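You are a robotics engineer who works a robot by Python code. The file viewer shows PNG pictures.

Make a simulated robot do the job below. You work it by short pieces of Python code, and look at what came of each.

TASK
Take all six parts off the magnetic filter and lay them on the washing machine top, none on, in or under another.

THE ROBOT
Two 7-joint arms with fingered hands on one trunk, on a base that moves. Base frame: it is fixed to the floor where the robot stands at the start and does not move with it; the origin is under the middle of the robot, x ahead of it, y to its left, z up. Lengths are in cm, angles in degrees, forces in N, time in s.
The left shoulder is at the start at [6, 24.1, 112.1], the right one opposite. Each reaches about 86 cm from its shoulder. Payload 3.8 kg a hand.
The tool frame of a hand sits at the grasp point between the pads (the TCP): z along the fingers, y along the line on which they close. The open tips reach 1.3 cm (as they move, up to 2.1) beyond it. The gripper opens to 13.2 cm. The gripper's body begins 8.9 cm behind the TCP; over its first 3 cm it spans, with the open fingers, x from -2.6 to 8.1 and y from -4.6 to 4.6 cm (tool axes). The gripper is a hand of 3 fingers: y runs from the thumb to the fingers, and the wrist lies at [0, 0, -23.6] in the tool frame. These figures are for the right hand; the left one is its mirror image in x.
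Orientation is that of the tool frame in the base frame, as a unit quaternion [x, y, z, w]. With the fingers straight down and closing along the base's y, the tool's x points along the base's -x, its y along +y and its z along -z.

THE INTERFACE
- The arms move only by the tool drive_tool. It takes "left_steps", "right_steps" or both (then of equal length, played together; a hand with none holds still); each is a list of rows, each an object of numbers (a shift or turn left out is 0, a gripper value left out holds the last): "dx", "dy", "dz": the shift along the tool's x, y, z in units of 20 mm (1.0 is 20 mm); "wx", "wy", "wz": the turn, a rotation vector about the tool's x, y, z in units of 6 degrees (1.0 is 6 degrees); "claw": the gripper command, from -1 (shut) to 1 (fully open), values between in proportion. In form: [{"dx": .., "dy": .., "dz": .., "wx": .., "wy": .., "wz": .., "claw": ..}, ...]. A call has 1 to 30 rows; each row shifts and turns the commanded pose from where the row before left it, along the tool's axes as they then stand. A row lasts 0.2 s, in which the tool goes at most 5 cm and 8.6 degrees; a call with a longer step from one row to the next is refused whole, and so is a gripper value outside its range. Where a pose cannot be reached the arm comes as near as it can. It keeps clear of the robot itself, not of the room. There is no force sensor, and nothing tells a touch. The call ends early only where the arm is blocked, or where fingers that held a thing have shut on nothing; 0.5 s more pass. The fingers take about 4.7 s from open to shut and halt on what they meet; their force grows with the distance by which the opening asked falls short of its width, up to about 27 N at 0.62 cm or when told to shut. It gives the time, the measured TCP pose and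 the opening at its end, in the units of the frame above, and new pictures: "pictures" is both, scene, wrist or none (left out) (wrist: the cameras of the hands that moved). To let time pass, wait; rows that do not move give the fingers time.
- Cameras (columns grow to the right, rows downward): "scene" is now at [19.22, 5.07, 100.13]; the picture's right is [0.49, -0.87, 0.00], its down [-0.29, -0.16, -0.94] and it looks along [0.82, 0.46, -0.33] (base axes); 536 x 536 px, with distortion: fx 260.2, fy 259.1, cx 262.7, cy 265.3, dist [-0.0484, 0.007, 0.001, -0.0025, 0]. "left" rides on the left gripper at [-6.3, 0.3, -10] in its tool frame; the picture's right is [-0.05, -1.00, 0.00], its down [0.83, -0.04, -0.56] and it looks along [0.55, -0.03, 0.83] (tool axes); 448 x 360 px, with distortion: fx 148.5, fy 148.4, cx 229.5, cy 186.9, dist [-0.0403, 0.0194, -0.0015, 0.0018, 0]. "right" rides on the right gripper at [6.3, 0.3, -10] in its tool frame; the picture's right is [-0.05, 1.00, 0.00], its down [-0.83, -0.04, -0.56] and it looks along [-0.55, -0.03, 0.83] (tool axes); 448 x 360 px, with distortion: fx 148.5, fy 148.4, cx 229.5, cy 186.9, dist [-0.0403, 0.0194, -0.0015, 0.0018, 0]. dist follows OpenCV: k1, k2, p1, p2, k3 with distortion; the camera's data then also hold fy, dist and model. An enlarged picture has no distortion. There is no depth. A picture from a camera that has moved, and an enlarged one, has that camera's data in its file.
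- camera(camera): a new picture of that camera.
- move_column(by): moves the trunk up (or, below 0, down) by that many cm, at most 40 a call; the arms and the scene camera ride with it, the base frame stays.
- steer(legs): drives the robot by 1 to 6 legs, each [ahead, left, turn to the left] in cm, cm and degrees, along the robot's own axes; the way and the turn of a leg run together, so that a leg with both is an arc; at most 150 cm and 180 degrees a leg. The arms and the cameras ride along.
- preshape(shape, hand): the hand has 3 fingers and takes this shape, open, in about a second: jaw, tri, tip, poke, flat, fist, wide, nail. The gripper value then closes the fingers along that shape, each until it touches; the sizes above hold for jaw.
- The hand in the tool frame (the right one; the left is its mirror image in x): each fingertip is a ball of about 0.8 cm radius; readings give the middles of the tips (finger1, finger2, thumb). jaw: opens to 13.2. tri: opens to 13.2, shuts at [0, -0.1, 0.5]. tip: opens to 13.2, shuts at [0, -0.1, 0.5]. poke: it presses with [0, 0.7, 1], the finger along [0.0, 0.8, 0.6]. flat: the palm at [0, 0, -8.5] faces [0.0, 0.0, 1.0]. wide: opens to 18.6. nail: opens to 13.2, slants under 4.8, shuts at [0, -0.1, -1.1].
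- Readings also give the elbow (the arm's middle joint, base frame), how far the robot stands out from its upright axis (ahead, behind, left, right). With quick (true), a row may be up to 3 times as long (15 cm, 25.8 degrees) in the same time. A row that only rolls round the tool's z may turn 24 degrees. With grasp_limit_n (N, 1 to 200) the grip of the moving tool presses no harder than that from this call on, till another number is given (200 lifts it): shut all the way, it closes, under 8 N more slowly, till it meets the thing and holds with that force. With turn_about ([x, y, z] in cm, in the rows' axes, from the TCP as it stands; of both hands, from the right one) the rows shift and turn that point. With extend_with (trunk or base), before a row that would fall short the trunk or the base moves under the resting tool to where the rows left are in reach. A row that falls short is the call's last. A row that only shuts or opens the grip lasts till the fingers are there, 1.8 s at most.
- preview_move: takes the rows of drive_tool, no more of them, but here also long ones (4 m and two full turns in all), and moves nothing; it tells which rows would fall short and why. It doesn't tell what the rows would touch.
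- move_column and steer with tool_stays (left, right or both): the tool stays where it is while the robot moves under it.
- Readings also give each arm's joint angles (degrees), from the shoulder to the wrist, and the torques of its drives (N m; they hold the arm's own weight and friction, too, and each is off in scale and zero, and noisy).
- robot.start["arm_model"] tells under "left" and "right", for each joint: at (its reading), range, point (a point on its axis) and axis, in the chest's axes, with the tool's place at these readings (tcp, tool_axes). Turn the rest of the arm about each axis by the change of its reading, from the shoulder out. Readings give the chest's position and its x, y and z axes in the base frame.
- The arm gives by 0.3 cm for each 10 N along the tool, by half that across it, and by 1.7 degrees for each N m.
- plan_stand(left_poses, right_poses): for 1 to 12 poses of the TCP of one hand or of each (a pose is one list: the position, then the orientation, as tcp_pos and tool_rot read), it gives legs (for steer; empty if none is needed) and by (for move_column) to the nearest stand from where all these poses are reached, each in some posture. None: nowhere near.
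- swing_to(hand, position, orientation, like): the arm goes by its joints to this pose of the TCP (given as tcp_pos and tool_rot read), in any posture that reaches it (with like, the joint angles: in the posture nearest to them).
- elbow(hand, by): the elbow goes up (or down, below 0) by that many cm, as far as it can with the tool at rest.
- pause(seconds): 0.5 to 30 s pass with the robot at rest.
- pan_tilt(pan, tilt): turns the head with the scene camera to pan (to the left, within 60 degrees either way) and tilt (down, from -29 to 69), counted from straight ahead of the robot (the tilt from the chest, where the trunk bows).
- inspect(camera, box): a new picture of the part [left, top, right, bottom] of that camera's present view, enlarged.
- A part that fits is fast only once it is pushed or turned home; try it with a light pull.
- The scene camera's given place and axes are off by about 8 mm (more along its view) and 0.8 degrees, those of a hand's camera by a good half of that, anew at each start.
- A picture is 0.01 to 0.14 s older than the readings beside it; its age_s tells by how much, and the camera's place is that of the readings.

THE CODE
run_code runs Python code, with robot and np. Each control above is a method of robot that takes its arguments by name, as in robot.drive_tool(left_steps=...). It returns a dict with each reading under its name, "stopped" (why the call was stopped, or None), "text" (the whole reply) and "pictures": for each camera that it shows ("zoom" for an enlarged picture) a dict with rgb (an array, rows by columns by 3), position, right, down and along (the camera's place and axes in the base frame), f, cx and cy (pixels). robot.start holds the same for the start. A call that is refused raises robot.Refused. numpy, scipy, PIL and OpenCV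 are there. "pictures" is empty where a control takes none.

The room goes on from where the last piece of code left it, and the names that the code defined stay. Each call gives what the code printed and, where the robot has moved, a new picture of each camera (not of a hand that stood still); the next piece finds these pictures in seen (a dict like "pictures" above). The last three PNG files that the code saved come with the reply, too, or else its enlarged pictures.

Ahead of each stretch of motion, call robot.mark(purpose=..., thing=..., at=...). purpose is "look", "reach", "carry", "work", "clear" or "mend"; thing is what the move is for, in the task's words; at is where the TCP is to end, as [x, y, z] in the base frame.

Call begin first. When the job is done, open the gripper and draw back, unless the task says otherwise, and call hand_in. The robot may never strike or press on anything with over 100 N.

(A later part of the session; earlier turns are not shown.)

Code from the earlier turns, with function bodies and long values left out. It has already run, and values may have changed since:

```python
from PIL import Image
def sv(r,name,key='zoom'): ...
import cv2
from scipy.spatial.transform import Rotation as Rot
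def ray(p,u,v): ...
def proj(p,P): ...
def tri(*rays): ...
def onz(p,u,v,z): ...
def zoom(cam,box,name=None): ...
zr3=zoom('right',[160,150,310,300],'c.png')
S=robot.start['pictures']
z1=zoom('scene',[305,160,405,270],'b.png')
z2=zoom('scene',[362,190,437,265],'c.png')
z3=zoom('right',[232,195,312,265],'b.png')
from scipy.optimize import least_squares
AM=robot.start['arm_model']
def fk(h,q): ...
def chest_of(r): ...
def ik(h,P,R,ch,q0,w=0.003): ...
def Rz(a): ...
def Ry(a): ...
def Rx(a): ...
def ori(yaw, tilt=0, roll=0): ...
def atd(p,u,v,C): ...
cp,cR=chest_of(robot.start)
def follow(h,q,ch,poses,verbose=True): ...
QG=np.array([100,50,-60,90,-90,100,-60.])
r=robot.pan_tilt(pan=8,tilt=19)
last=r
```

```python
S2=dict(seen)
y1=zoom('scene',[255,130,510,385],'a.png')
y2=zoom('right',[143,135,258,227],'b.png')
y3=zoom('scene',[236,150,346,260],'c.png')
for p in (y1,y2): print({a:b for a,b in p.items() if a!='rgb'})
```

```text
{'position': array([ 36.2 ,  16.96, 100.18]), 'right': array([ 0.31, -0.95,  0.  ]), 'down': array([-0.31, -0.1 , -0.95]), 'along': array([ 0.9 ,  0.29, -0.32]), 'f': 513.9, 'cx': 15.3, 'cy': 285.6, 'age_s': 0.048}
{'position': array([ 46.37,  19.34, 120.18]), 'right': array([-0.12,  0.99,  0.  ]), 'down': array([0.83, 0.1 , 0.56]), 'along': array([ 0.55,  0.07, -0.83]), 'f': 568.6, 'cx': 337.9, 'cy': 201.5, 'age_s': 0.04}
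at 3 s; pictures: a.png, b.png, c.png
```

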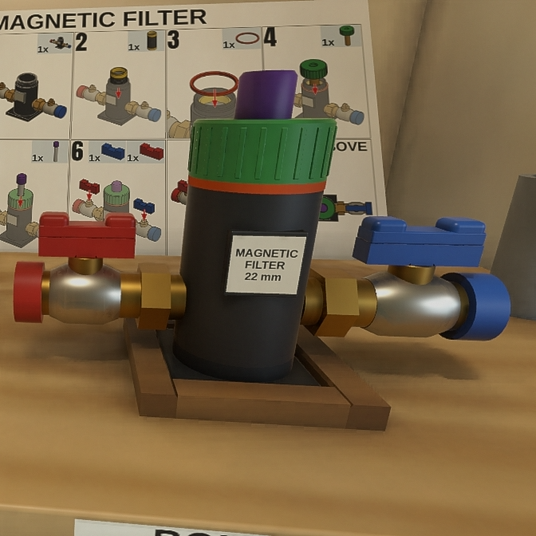

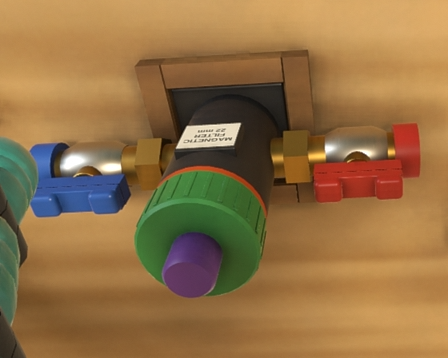

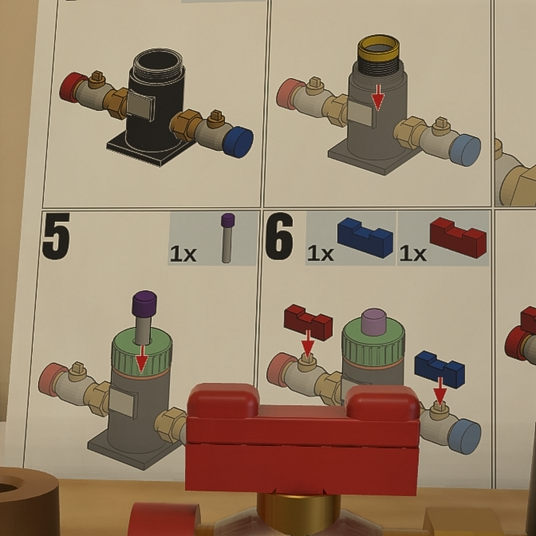

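```python
CAL={'scene':np.zeros(6),'left':np.zeros(6),'right':np.zeros(6)}
def cor(p,cam,c=None):
    c=CAL[cam] if c is None else c
    M=np.array([p['right'],p['down'],p['along']]).T
    q=dict(p);q['position']=np.array(p['position'])+M@c[:3]
    M2=M@Rot.from_rotvec(np.radians(c[3:])).as_matrix()
    q['right'],q['down'],q['along']=M2.T
    return q
OBS=[] # name, cam, pic, u, v, stand
def add(cam,p,st,**k):
    for n,uv in k.items(): OBS.append((n,cam,{a:b for a,b in p.items() if a!='rgb'},uv,st))
add('scene',z1,0,fl=(54,469),fr=(389,494),label=(234,300),knob=(260,36),flb=(54,501),frb=(388,529))
add('scene',z2,0,bl=(156,243),br=(393,252))
add('right',z3,0,fl=(329,21),fr=(146,52),label=(268,141),bl=(169,181),br=(84,195),knob=(321,313))
add('scene',y1,1,fl=(138,395),fr=(391,407),label=(266,264),bl=(355,263),br=(479,265),rl=(39,256),rr=(134,258),knob=(269,71),flb=(140,416),frb=(386,430))
add('right',y2,1,fl=(309,55),fr=(135,65),label=(210,135),rl=(401,160),rr=(313,165),bl=(123,174),knob=(189,274))
KNOWN={}
def ba(verbose=True):
    names=sorted({o[0] for o in OBS if o[0] not in KNOWN})
    P0=[tri(*[ray(o[2],*o[3]) for o in OBS if o[0]==n])[0] for n in names]
    cams=['scene','left','right'];sig=np.r_[.4,.4,.7,.5,.5,.5,.25,.25,.4,.3,.3,.3,.25,.25,.4,.3,.3,.3,.3,.3,.3]
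    def f(x):
        res=[]
        for n,cam,p,uv,st in OBS:
            i=cams.index(cam);P=KNOWN[n] if n in KNOWN else x[21+3*names.index(n):][:3]
            if st==0: P=Rz(x[20])@P+[x[18],x[19],0]
            q=cor(p,cam,x[6*i:6*i+6]);d=np.linalg.norm(P-q['position'])
            res+=list((proj(q,P)[0]-uv)/np.hypot(1.5,0.06*p['f']/d))
        return np.r_[res,x[:21]/sig]
    s=least_squares(f,np.r_[np.zeros(21),np.ravel(P0)])
    for i,c in enumerate(cams): CAL[c]=s.x[6*i:6*i+6]
    PT={n:s.x[21+3*i:24+3*i] for i,n in enumerate(names)}
    if verbose:
        print(CAL,s.x[18:21],'rms',np.sqrt(np.mean(s.fun**2)),'max',np.abs(s.fun).max())
        for n in PT: print(n,PT[n])
    return PT
PT=ba()
d=PT['rl']-PT['br'];print(np.degrees(np.arctan2(-d[0],d[1])),np.linalg.norm(d))
Y1=cor(y1,'scene');Y2=cor(y2,'right')
print('red top',atd(Y1,88,213,[61.5,20.5]),atd(Y1,88,219,[61.5,20.5]))
for z in (95.0,95.2): print([onz(Y2,*q,z) for q in [(402,198),(318,202),(402,181),(317,185)]])
```

```text
{'scene': array([-0.6 ,  0.22,  0.67,  0.3 , -0.06,  0.1 ]), 'left': array([-0.,  0.,  0.,  0.,  0., -0.]), 'right': array([-0.15, -0.02, -0.36,  0.06, -0.03, -0.07])} [-0.   -0.15 -0.05] rms 0.7337489647000768 max 2.9417617114085726
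bl [64.25  9.32 92.87]
br [64.88  4.49 93.02]
fl [57.67 18.79 87.7 ]
flb [57.48 18.62 86.72]
fr [59.36  8.6  87.97]
frb [59.41  8.49 86.86]
knob [ 63.36  14.64 101.43]
label [60.7  14.06 93.4 ]
rl [61.34 24.55 92.72]
rr [62.21 19.76 92.78]
10.017867190763672 20.367351414478932
red top [61.33 22.06 95.1 ] [61.33 22.05 94.81]
[array([62.37, 24.62, 95.  ]), array([63.18, 20.18, 95.  ]), array([61.32, 24.42, 95.  ]), array([62.11, 20.02, 95.  ])]
[array([62.25, 24.58, 95.2 ]), array([63.05, 20.17, 95.2 ]), array([61.2 , 24.38, 95.2 ]), array([61.99, 20.01, 95.2 ])]
at 3 s; pictures: none, as the robot has not moved
```

```python
def pose(r,h): return np.array(r[h+'_tcp_pos'],float),Rot.from_quat(r[h+'_tool_rot']).as_matrix()
CMD={h:pose(last,h) for h in ('left','right')}
def cl(w): return float(np.clip(2*w/13.2-1,-1,1))
def samples(start,wps,step=4.0,ang=8.0,blend=True):
    """wps: (P,R,opening or None[,step]); returns list of (P,R,claw)"""
    P0,R0=start;out=[]
    for w in wps:
        P=np.array(w[0],float);R=R0 if w[1] is None else w[1];st=w[3] if len(w)>3 else step
        rv=Rot.from_matrix(R@R0.T).as_rotvec()
        N=int(np.ceil(max(np.linalg.norm(P-P0)/st,np.degrees(np.linalg.norm(rv))/ang,1e-6)))
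        for s in np.arange(1,N+1)/N:
            out.append([P0+s*(P-P0),Rot.from_rotvec(rv*s).as_matrix()@R0,None if w[2] is None else cl(w[2])])
        P0,R0=P,R
    return out
def torows(start,sm):
    P0,R0=start;rows=[]
    for P,R,c in sm:
        d=R0.T@(P-P0)/2;w=np.degrees(Rot.from_matrix(R0.T@R).as_rotvec())/6
        row=dict(zip(['dx','dy','dz','wx','wy','wz'],[round(float(a),5) for a in np.r_[d,w]]))
        if c is not None: row['claw']=c
        rows.append(row);P0,R0=P,R
    return rows
def status(r,hs=('left',)):
    print('t',r['time'],'stopped',r['stopped'])
    for h in hs:
        P,R=pose(r,h)
        print(h,P,'err',P-CMD[h][0],np.degrees(Rot.from_matrix(R@CMD[h][1].T).as_rotvec()),'open',r[h+'_opening'],r[h+'_shape'],'\n  tips',r[h+'_fingertips'],'\n  q',r[h+'_joint angles'],'tau',r[h+'_joint torques'])
def go(left=None,right=None,preview=False,raw=False,**kw):
    global last
    sm={h:(w if raw else samples(CMD[h],w)) for h,w in (('left',left),('right',right)) if w is not None}
    n=max(len(s) for s in sm.values())
    for s in sm.values():
        while len(s)<n: s.append([s[-1][0],s[-1][1],None])
    if preview:
        r=robot.preview_move(**{h+'_steps':torows(CMD[h],s if n<=30 else s[::-1][::2][::-1]) for h,s in sm.items()});print(n,'rows',r['text']);return r
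    for i in range(0,n,30):
        r=robot.drive_tool(**{h+'_steps':torows(CMD[h],s[i:i+30]) for h,s in sm.items()},**kw);last=r
        for h,s in sm.items(): CMD[h]=(s[i:i+30][-1][0],s[i:i+30][-1][1])
        if r['stopped']:
            status(r,sm.keys());print(r['text'])
            for h in sm: CMD[h]=pose(r,h)
            raise RuntimeError('stopped')
    status(r,sm.keys());return r
U=Rz(10)[:,0];V=Rz(10)[:,1];K=np.array([0,0,1.])
AX=np.array([63.7,14.6,0])
go(left=[([62.4,22.3,101],ori(100),4.5)],right=[([57,-11,107],ori(85,20),None)],preview=True)
go(left=[([62.4,22.3,101],ori(-80),4.5)],right=[([57,-11,107],ori(85,20),None)],preview=True)
go(right=[([57,-11,107],ori(85,20),None)],preview=True);
```

```text
12 rows left hand would fall short: row 8, 9, 10, 11, 12 (row 8: joint 2 at its end (1 is at the shoulder); short by 1.8 cm and 4.0 degrees; another posture of the arm reaches the last pose; with extend_with the robot looks for a place from which the rows are in reach)
left fingertips at the last pose, as now bent (base frame): [[54.9, 22.3, 100.5], [55.3, 20.0, 100.5], [69.8, 23.7, 100.6]]
right fingertips at the last pose, as now bent (base frame): [[49.4, -11.3, 106.1], [49.6, -9.1, 106.9], [64.3, -11.6, 106.6]]
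12 rows left hand would fall short: row 8, 9, 10, 11, 12 (row 8: joint 2 at its end (1 is at the shoulder); short by 1.8 cm and 4.0 degrees; another posture of the arm reaches the last pose; with extend_with the robot looks for a place from which the rows are in reach)
left fingertips at the last pose, as now bent (base frame): [[69.9, 22.5, 100.5], [69.5, 24.9, 100.5], [55.0, 21.1, 100.6]]
right fingertips at the last pose, as now bent (base frame): [[49.4, -11.3, 106.1], [49.6, -9.1, 106.9], [64.3, -11.6, 106.6]]
10 rows every row is in reach
right fingertips at the last pose, as now bent (base frame): [[49.4, -11.3, 106.1], [49.6, -9.1, 106.9], [64.3, -11.6, 106.6]]
at 3 s; pictures: scene
```

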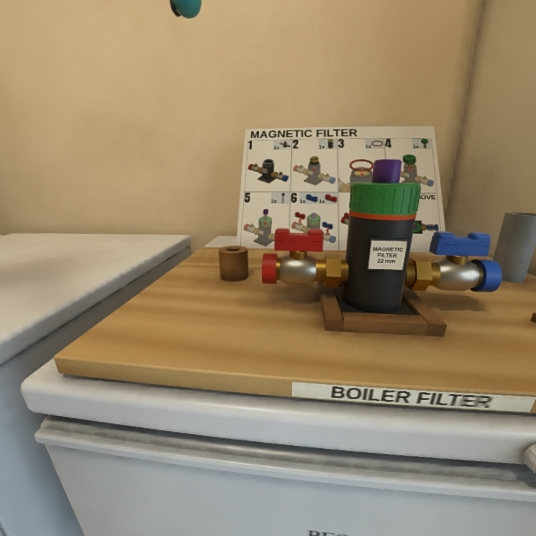

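```python
ch=chest_of(last)
Pt=np.array([62.3,22.8,102.]);Rt=ori(100)
qt,e,el=ik('left',Pt,Rt,ch,np.array([105,45,-68,100,-88,98,80.]));print(qt,e,el)
q0=np.array(last['left_joint angles'])
path=np.array([ch[1]@fk('left',q0+s*(qt-q0))[0]+ch[0] for s in np.linspace(0,1,11)]);print(path)
assert path[:,2].min()>99 and path[:,1].min()>22
robot.mark(purpose='clear',thing='room over the magnetic filter',at=[57,-11,107])
go(right=[([57,-11,107],ori(85,20),None)],left=[(CMD['left'][0],None,4.5)])
robot.mark(purpose='reach',thing='red valve handle',at=[62.4,22.3,94.5])
last=robot.swing_to(hand='left',position=list(Pt),orientation=list(Rot.from_matrix(Rt).as_quat()),like=[float(a) for a in qt])
CMD['left']=(Pt,Rt);status(last)
```

```text
[119.41  44.99 -73.46  93.97 -75.05  94.57  76.18] 0.0009664723176252996 [ 47.73  48.72 122.49]
[[ 41.35  55.42 115.85]
 [ 43.84  55.43 113.67]
 [ 46.74  54.39 111.49]
 [ 49.85  52.28 109.5 ]
 [ 52.93  49.18 107.78]
 [ 55.75  45.26 106.38]
 [ 58.11  40.74 105.27]
 [ 59.89  35.93 104.35]
 [ 61.1   31.15 103.54]
 [ 61.84  26.69 102.76]
 [ 62.3   22.8  102.  ]]
t 5.7 stopped None
left [ 41.32  55.37 115.72] err [-0.01 -0.01  0.  ] [0. 0. 0.] open 4.5 jaw 
  tips [[-1.19, 3.03, 0.44], [1.23, 3.04, 0.51], [-0.05, -3.07, 0.44]] 
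  q [49.6, 117.5, 4.5, 110.0, -52.1, 110.2, -54.4] tau [5.72, 15.28, 3.77, -1.55, 0.01, 0.03, -0.07]
right [ 56.75 -11.04 106.98] err [-0.25 -0.04 -0.02] [-0.04 -0.03  0.06] open 13.18 jaw 
  tips [[1.24, 7.36, 0.49], [-1.13, 7.38, 0.47], [0.0, -7.45, 0.38]] 
  q [77.3, 114.7, -37.0, 123.7, 130.6, -79.4, -127.3] tau [3.21, 8.68, 6.95, -4.13, -0.03, 0.07, 0.19]
t 9.0 stopped None
left [ 62.36  22.8  102.05] err [0.06 0.   0.05] [ 0.06  0.25 -0.18] open 4.54 jaw 
  tips [[-1.19, 3.03, 0.44], [1.23, 3.04, 0.51], [-0.05, -3.07, 0.44]] 
  q [118.4, 44.4, -72.2, 93.5, -75.7, 95.5, 76.0] tau [20.86, 7.66, 4.83, -0.14, 0.01, 0.02, -0.07]
at 9 s; pictures: scene, right, left
```

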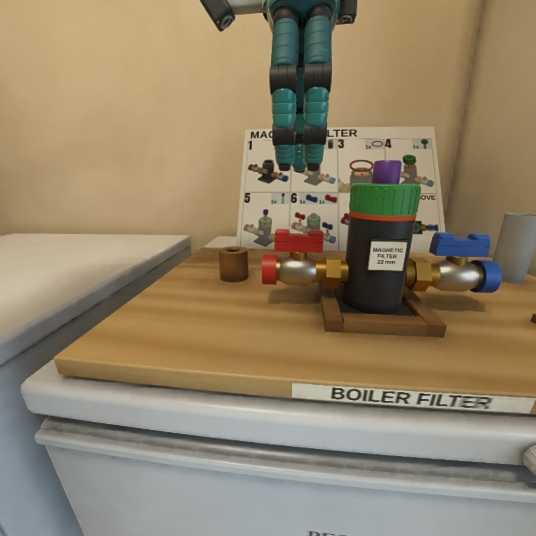

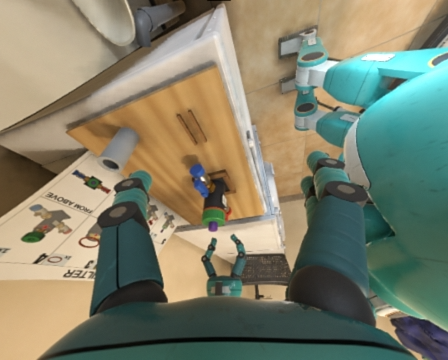

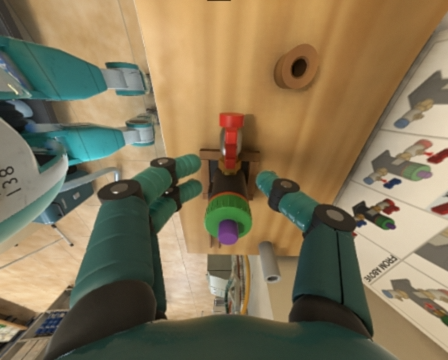

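```python
def tips(r,h='left'):
    P,R=pose(r,h);return P+np.array(r[h+'_fingertips'])@R.T
def zat(cam,P,half,name=None,marks=None,up=2):
    """enlarge round a point; half in cm"""
    p=cor(robot.camera(camera=cam)['pictures'][cam],cam);u,v=proj(p,P)[0]
    s=half*p['f']/((np.array(P)-p['position'])@p['along']);H,W=p['rgb'].shape[:2];sx=s*W/H
    z=zoom(cam,[max(u-sx,0),max(v-s,0),min(u+sx,W),min(v+s,H)])
    if name: show(z,cam,name,marks,up)
    return z
def show(z,cam,name,marks=None,up=2):
    im=cv2.resize(z['rgb'],None,fx=up,fy=up,interpolation=cv2.INTER_CUBIC)
    if marks is not None:
        for u,v in proj(cor(z,cam),marks): cv2.circle(im,(int(round((u+.5)*up-.5)),int(round((v+.5)*up-.5))),2,(255,255,0),-1)
    Image.fromarray(im).save(name)
T=tips(last);mk=np.vstack([T]+list(PT.values()))
w1=zat('scene',[62,19,98],7,'a.png',mk);w2=zat('left',[63,20,97],7,'b.png',mk);w3=zat('right',[63,17,97],10,'c.png',mk);T1=T
```

```text
at 9 s; pictures: a.png, b.png, c.png
```

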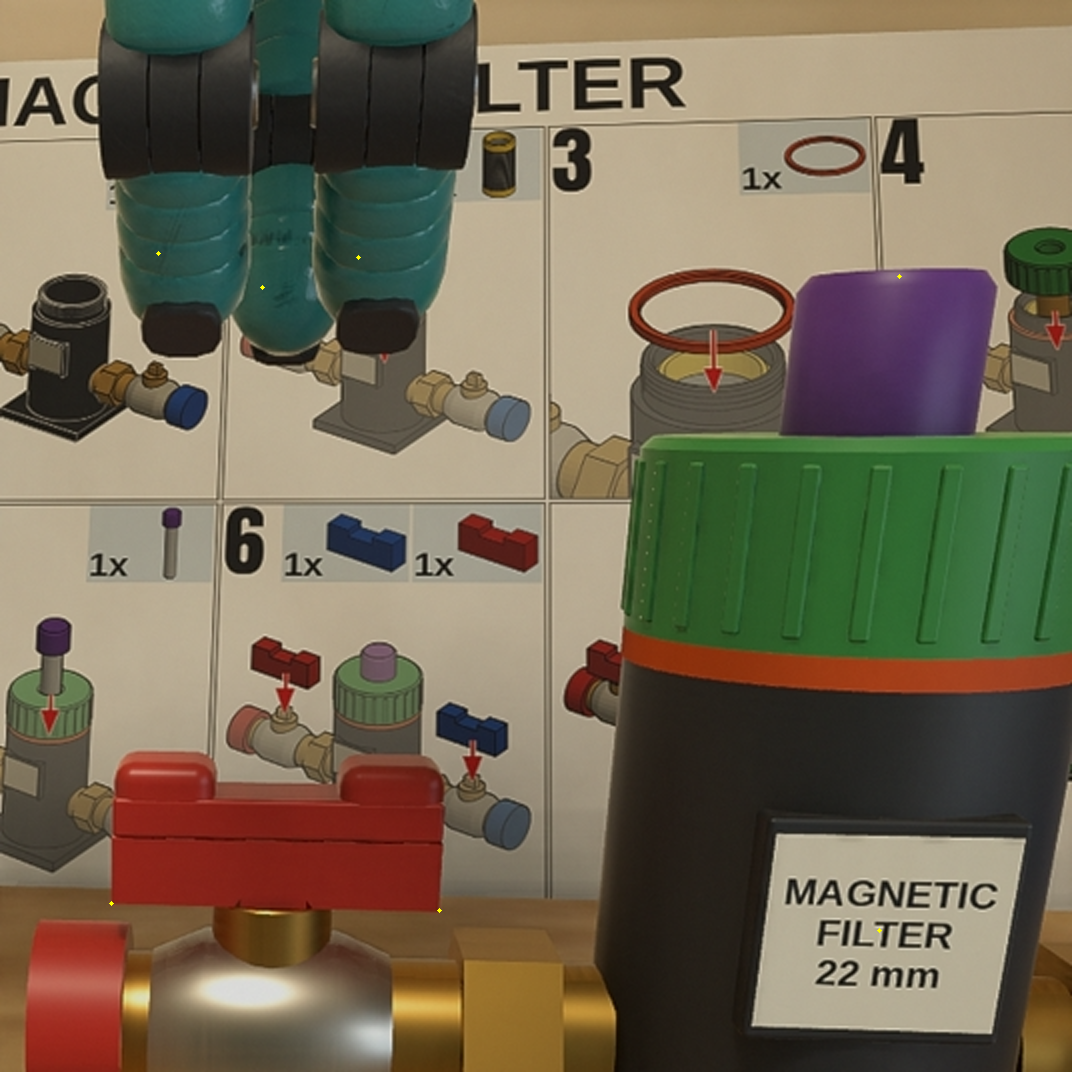

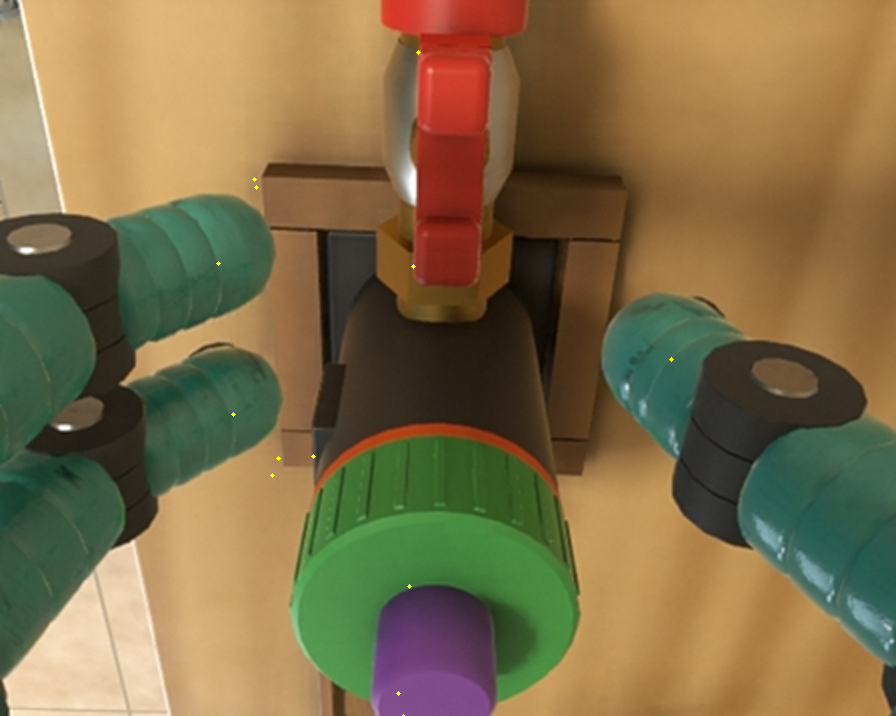

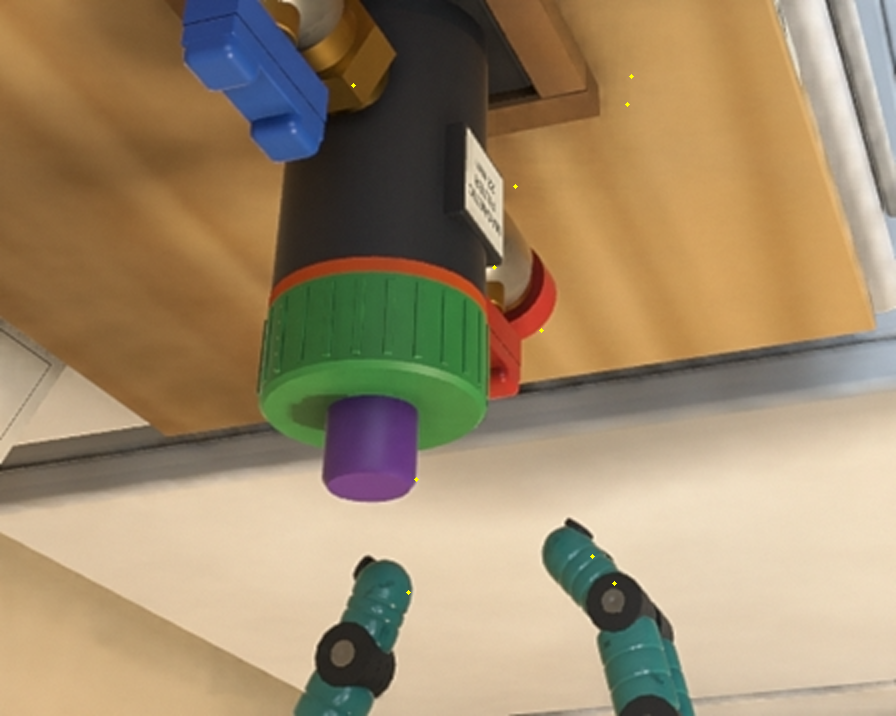

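```python
def add2(cam,p,**k): add(cam,p,1,**{n:(np.array(v,float)+.5)/2-.5 for n,v in k.items()})
KNOWN.update(t1a=T1[0],t1b=T1[1],t1c=T1[2])
add2('scene',w1,t1a=(183,282),t1b=(380,280),t1c=(283,305))
add2('left',w2,t1a=(214,255),t1b=(230,397),t1c=(660,350),fl=(263,178),fr=(283,466),flb=(269,163),knob=(434,708))
add2('right',w3,t1b=(570,553),t1c=(384,587),knob=(370,485),label=(484,193),fl=(599,113))
PT=ba()
W2=cor(w2,'left')
for z in (94.9,95.2): print([onz(W2,*q,z) for q in [(455,58),(446,284),(417,175),(484,177)]])
print('cap top',onz(W2,435,612,99.4))
print(last['left_tcp_pos'],w2['position'],w3['position'],pose(last,'right')[0]+pose(last,'right')[1]@[6.3,.3,-10])
```

```text
{'scene': array([-0.77, -0.24,  1.02,  0.29, -0.44,  0.48]), 'left': array([ 0.09,  0.16, -0.11,  0.08, -0.06,  0.03]), 'right': array([-0.03,  0.52, -0.27,  0.39,  0.59, -0.43])} [-0.22 -0.16  0.05] rms 0.8384871775583278 max 2.7905895925350985
bl [64.6   9.82 93.05]
br [65.27  5.   93.17]
fl [57.94 19.23 88.03]
flb [57.92 19.15 86.96]
fr [59.73  9.1  88.17]
frb [59.75  9.02 87.08]
knob [ 63.88  15.07 101.62]
label [61.04 14.53 93.64]
rl [61.46 24.96 93.1 ]
rr [62.39 20.22 93.11]
[array([70.93, 25.92, 94.9 ]), array([76.56, 14.77, 94.9 ]), array([71.91, 20.72, 94.9 ]), array([74.93, 21.3 , 94.9 ])]
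[array([70.76, 25.97, 95.2 ]), array([76.29, 15.01, 95.2 ]), array([71.72, 20.87, 95.2 ]), array([74.69, 21.43, 95.2 ])]
cap top [ 92.07 -19.84  99.4 ]
[62.36, 22.8, 102.05] [ 60.93  28.93 112.05] [ 55.66 -20.21 114.55] [ 55.63 -20.32 114.25]
at 9 s; pictures: none, as the robot has not moved
```

```python
def oz(p,cam,u,v,z): return onz(cor(p,cam),(u+.5)/2-.5,(v+.5)/2-.5,z)
print([oz(w2,'left',*q,95.3) for q in [(455,58),(446,284),(417,175),(484,177)]],oz(w2,'left',435,612,99.7))
RED=(PT['rl']+PT['rr'])/2+0.7*U;BLUE=(PT['bl']+PT['br'])/2+0.7*U;print(RED,BLUE,(RED+BLUE)/2)
robot.mark(purpose='reach',thing='red valve handle',at=[62.6,22.7,94.6])
go(left=[([62.6,22.7,96.5],ori(100.5),3.0,3),([62.6,22.7,94.6],None,None,1)])
T=tips(last)
w1=zat('scene',[62,19,93],8,'a.png',T);w2=zat('left',[62.6,22.7,94],5,'b.png',T)
```

```text
[array([62.04, 25.12, 95.3 ]), array([62.9, 20.6, 95.3]), array([61.82, 22.8 , 95.3 ]), array([63.11, 23.05, 95.3 ])] [63.83 15.5  99.7 ]
[62.61 22.71 93.1 ] [65.63  7.53 93.11] [64.12 15.12 93.11]
t 10.3 stopped None
left [62.68 22.64 94.55] err [ 0.08 -0.06 -0.05] [-0.1   0.23 -0.2 ] open 2.74 jaw 
  tips [[-1.22, 2.2, 0.57], [1.17, 2.22, 0.47], [0.04, -2.21, 0.47]] 
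  q [111.9, 43.2, -75.6, 96.2, -82.2, 89.3, 77.6] tau [21.42, 6.88, 4.68, 0.04, 0.05, 0.03, -0.1]
at 10 s; pictures: scene, left, a.png, b.png
```

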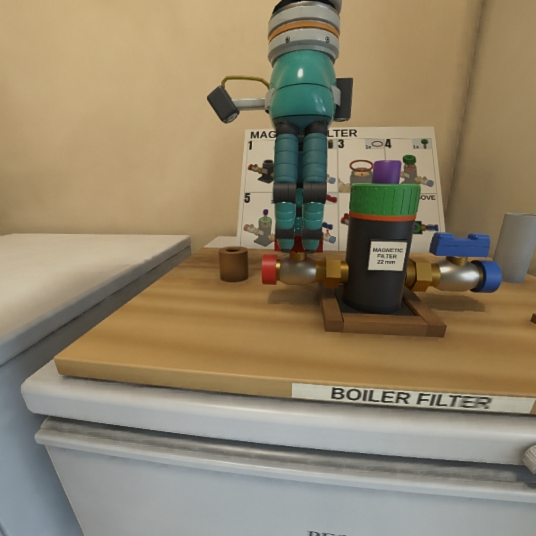

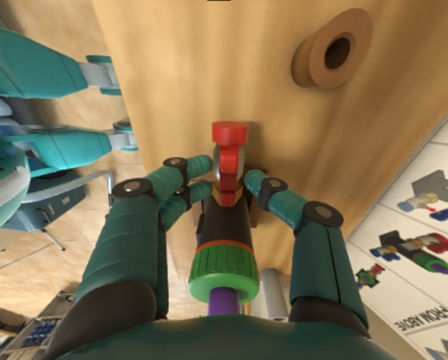

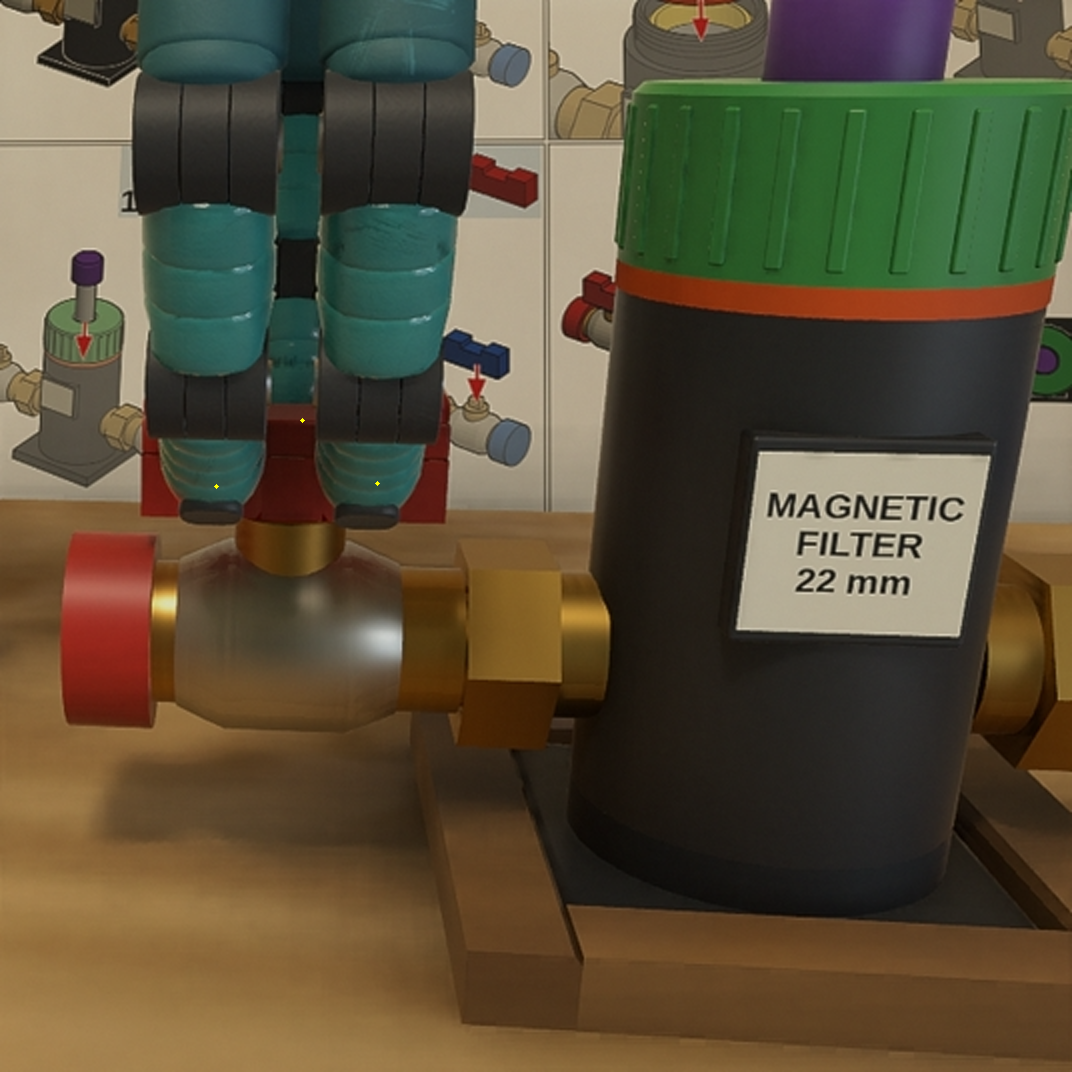

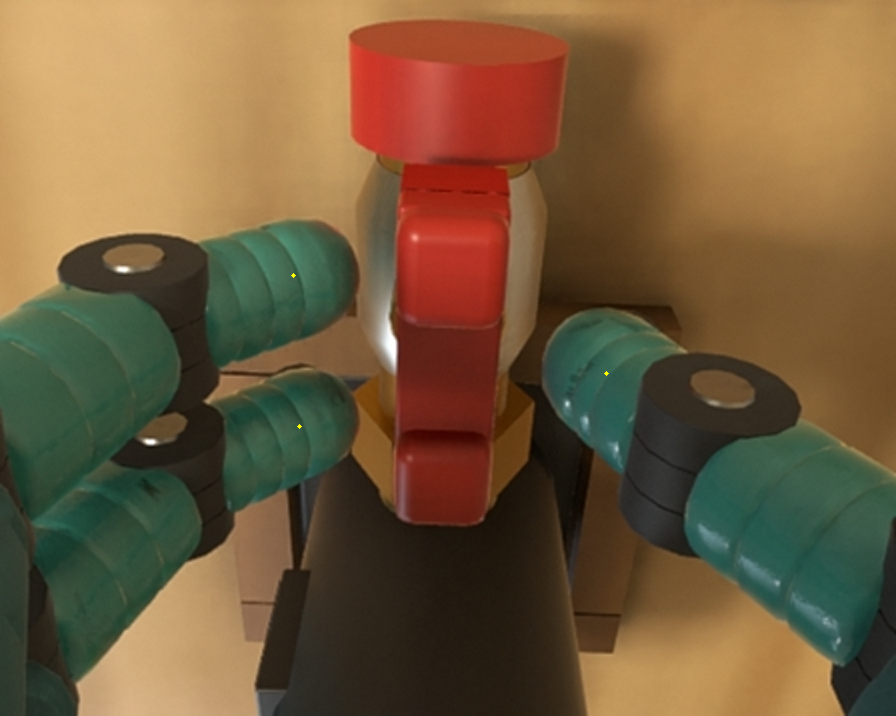

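```python
def here(h='left'): return CMD[h][0].copy()
BOX=[255,130,510,385]
ref=zoom('scene',BOX)
go(left=[([62.55,22.7,94.45],None,None),([62.55,22.7,94.45],None,0)])
robot.mark(purpose='work',thing='red valve handle',at=[62.55,22.7,97])
go(left=[(here()+0.7*K,None,None,0.24)])
now=zoom('scene',BOX);Image.fromarray(np.hstack([ref['rgb'],now['rgb']])).save('a.png')
w2=zat('left',[62.6,22.7,94],5,'b.png')
```

```text
t 11.9 stopped None
left [62.52 22.74 94.43] err [-0.03  0.04 -0.02] [-0.1   0.23 -0.2 ] open 0.96 jaw 
  tips [[-1.15, 1.28, 0.45], [1.3, 1.19, 0.51], [0.01, -1.32, 0.25]] 
  q [111.7, 43.2, -75.7, 96.3, -82.3, 89.2, 77.7] tau [21.95, 6.39, 4.85, 0.04, 0.07, 0.12, -0.11]
t 12.9 stopped None
left [62.62 22.66 94.77] err [ 0.07 -0.04 -0.38] [-0.1   0.23 -0.2 ] open 0.95 jaw 
  tips [[-1.15, 1.28, 0.45], [1.3, 1.19, 0.51], [0.01, -1.32, 0.25]] 
  q [112.2, 43.1, -75.5, 96.0, -81.8, 89.6, 77.6] tau [25.58, 8.83, 5.97, -0.39, -0.16, 0.63, -0.05]
at 13 s; pictures: scene, left, a.png, b.png
```

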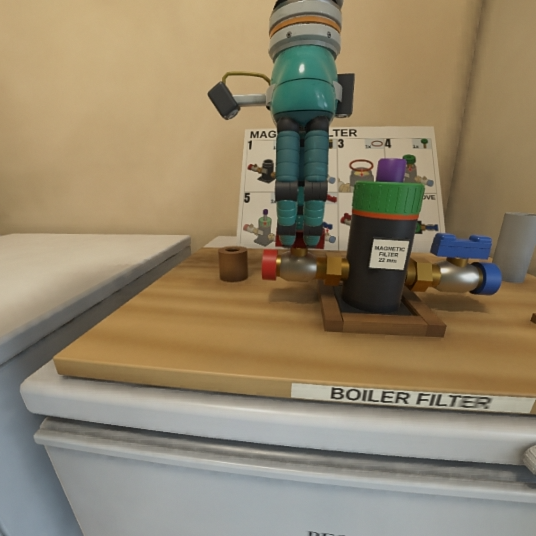

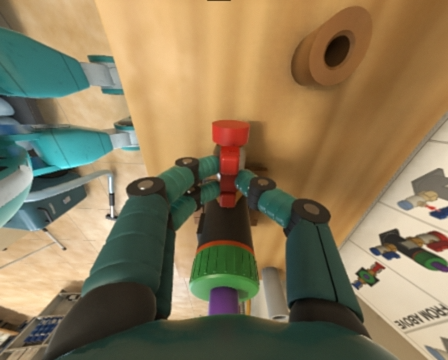

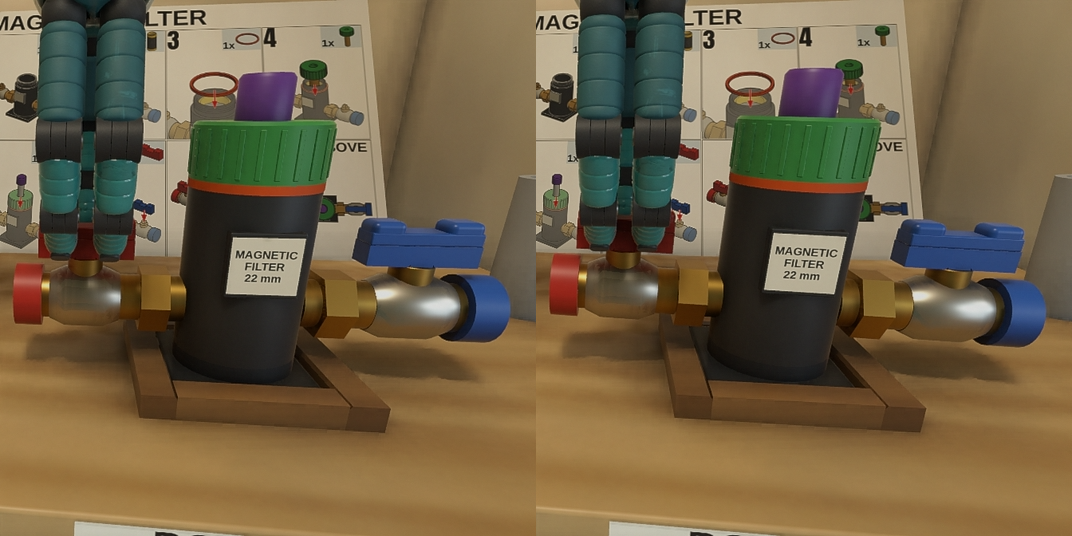

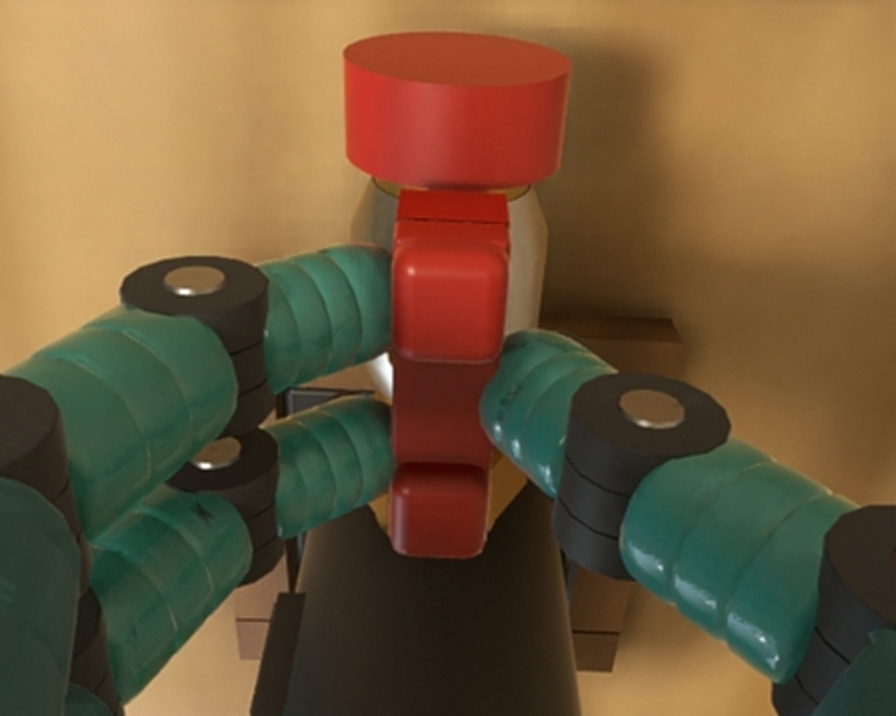

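```python
h1=zoom('scene',[180,0,440,260]);show(h1,'scene','a.png')
h2=zoom('right',[90,90,270,250]);show(h2,'right','b.png')
h3=zoom('right',[170,190,280,300]);show(h3,'right','c.png')
print('tube top',tri(ray(cor(zr3,'right'),178,280),ray(cor(S['scene'],'scene'),477,202)))
ch=chest_of(last)
q=np.array(last['right_joint angles'])
follow('right',q,ch,[('A',[64,15,98.5],ori(100,35)),('B2',[66,4,93.5],ori(100,45)),('C',[65.3,8.5,91.5],ori(100,35))])
follow('right',q,ch,[('mid',[62,-2,103],ori(100,50,90)),('A',[64,15,97],ori(100,70,180)),('B1',[66,4,91],ori(100,70,180)),('C',[65.3,8.5,91.5],ori(100,65,180))]);
```

```text
tube top (array([78.44, -4.34, 95.98]), [0.07, 0.07])
   A [  87.   62.  -50.  108.  105.  -71. -116.] 0.01 [ 56. -25. 111.]
   B2 [  64.   76.  -39.  106.  118.  -65. -144.] 0.01 [ 48. -34. 108.]
   C [  74.   68.  -47.  108.  104.  -68. -129.] 0.0 [ 52. -30. 108.]
   mid [ 69.  98. -44. 112. 145. -63. -67.] 0.0 [ 42. -39. 118.]
   A [ 70.  70. -53. 107. 142. -42.  19.] 0.0 [ 51. -31. 107.]
   B1 [ 51.  72. -38.  96. 145. -58.   4.] 0.0 [ 46. -35. 104.]
   C [ 57.  70. -42. 102. 135. -52.  16.] 0.0 [ 48. -34. 104.]
at 13 s; pictures: a.png, b.png, c.png
```

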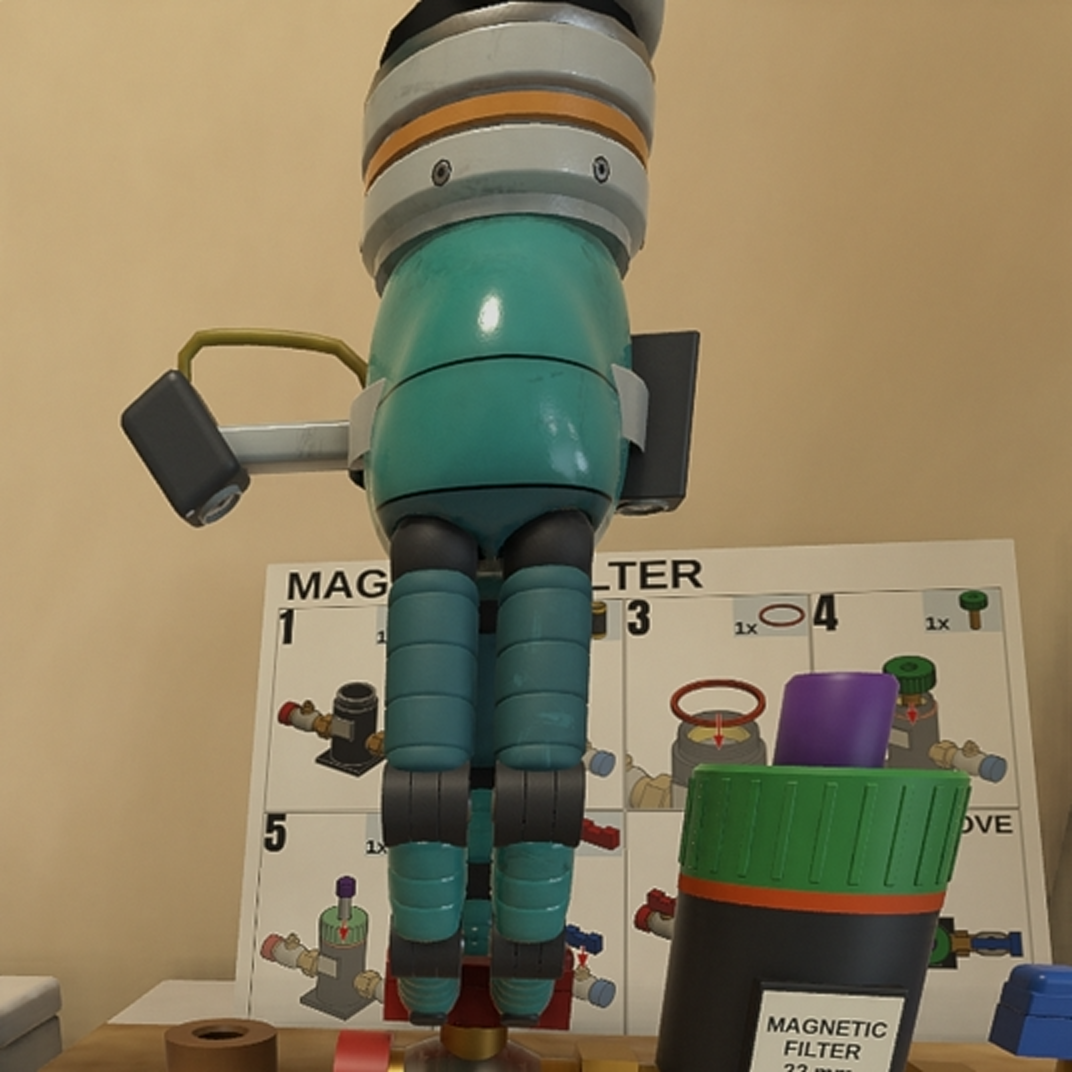

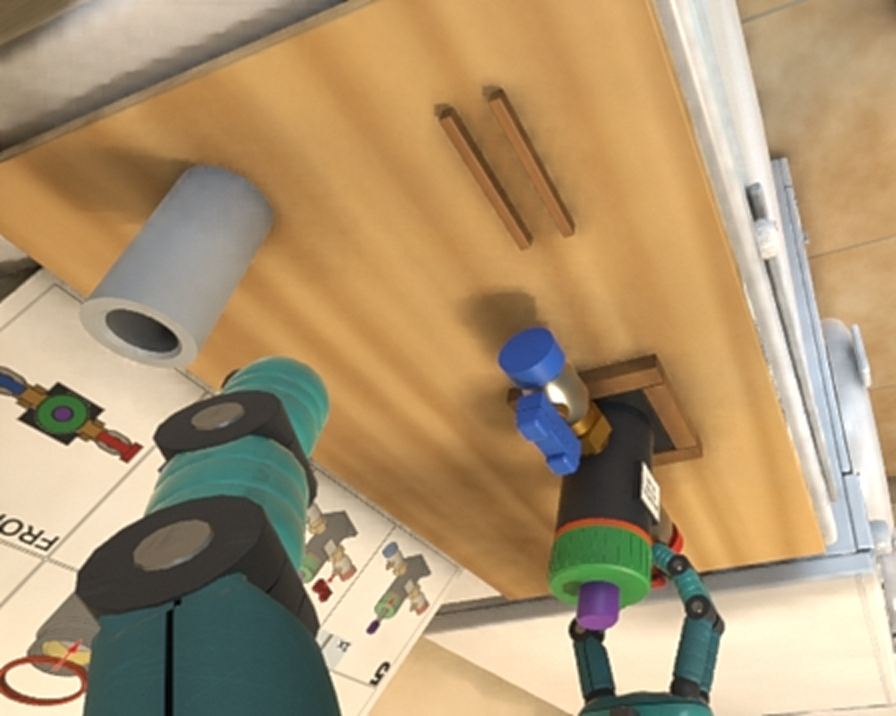

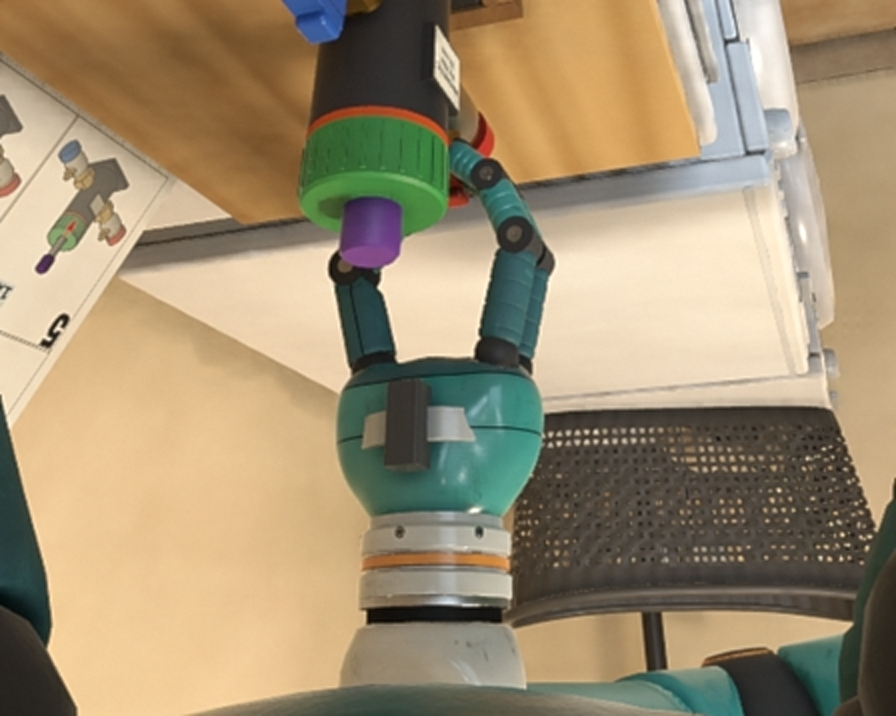

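```python
AX=np.array([64.0,15.1,0]);Rf=cor(ref,'scene');F=AX-2.95*np.array([1,-.08,0])
for n,a in [('cap top',(265,120)),('cap bot',(257,184)),('ring bot',(256,196))]: print(n,atd(Rf,*a,F))
print('red end',atd(Rf,29,294,AX+11*V),(atd(Rf,15,294,AX+11*V)-AX)@V,(atd(Rf,43,294,AX+11*V)-AX)@V,atd(Rf,29,263,AX+11*V),atd(Rf,29,324,AX+11*V))
RA=ori(100,40);PA=AX+98.45*K-0.45*RA[:,2]
robot.mark(purpose='reach',thing='magnetic filter',at=list(PA))
go(left=[(here()-0.7*K,None,None,0.24)],right=[(PA-8*V+3*K,RA,8.5,3),(PA,RA,None,1.5)])
status(last,['right'])
T=tips(last,'right')
w1=zat('scene',[62,15,97],9,'a.png',T);w2=zat('right',AX+98.5*K,6,'b.png',np.vstack([T,AX+99.6*K]))
```

```text
cap top [61.04 15.25 99.76]
cap bot [61.04 15.22 97.19]
ring bot [61.03 15.2  96.68]
red end [62.18 25.65 90.8 ] 11.464970648160339 9.956224342504678 [62.18 25.65 92.55] [62.18 25.66 89.04]
t 15.9 stopped None
left [62.63 22.78 94.38] err [ 0.08  0.08 -0.07] [-0.1   0.23 -0.2 ] open 0.92 jaw 
  tips [[-1.15, 1.28, 0.45], [1.3, 1.19, 0.51], [0.01, -1.32, 0.25]] 
  q [112.0, 43.3, -75.5, 96.4, -82.2, 89.5, 77.7] tau [22.82, 6.46, 5.2, 0.25, 0.02, -0.22, -0.09]
right [63.93 14.77 98.92] err [-0.12 -0.05  0.13] [-0.25  0.01  0.11] open 8.29 jaw 
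  tips [[1.18, 4.99, 0.63], [-1.21, 4.97, 0.59], [0.02, -5.06, 0.38]] 
  q [85.4, 64.7, -48.9, 109.0, 108.3, -66.8, -119.9] tau [9.56, 7.33, 8.0, -0.96, 0.12, 0.45, 0.24]
t 15.9 stopped None
right [63.93 14.77 98.92] err [-0.12 -0.05  0.13] [-0.25  0.01  0.11] open 8.29 jaw 
  tips [[1.18, 4.99, 0.63], [-1.21, 4.97, 0.59], [0.02, -5.06, 0.38]] 
  q [85.4, 64.7, -48.9, 109.0, 108.3, -66.8, -119.9] tau [9.56, 7.33, 8.0, -0.96, 0.12, 0.45, 0.24]
at 16 s; pictures: scene, right, left, a.png, b.png
```

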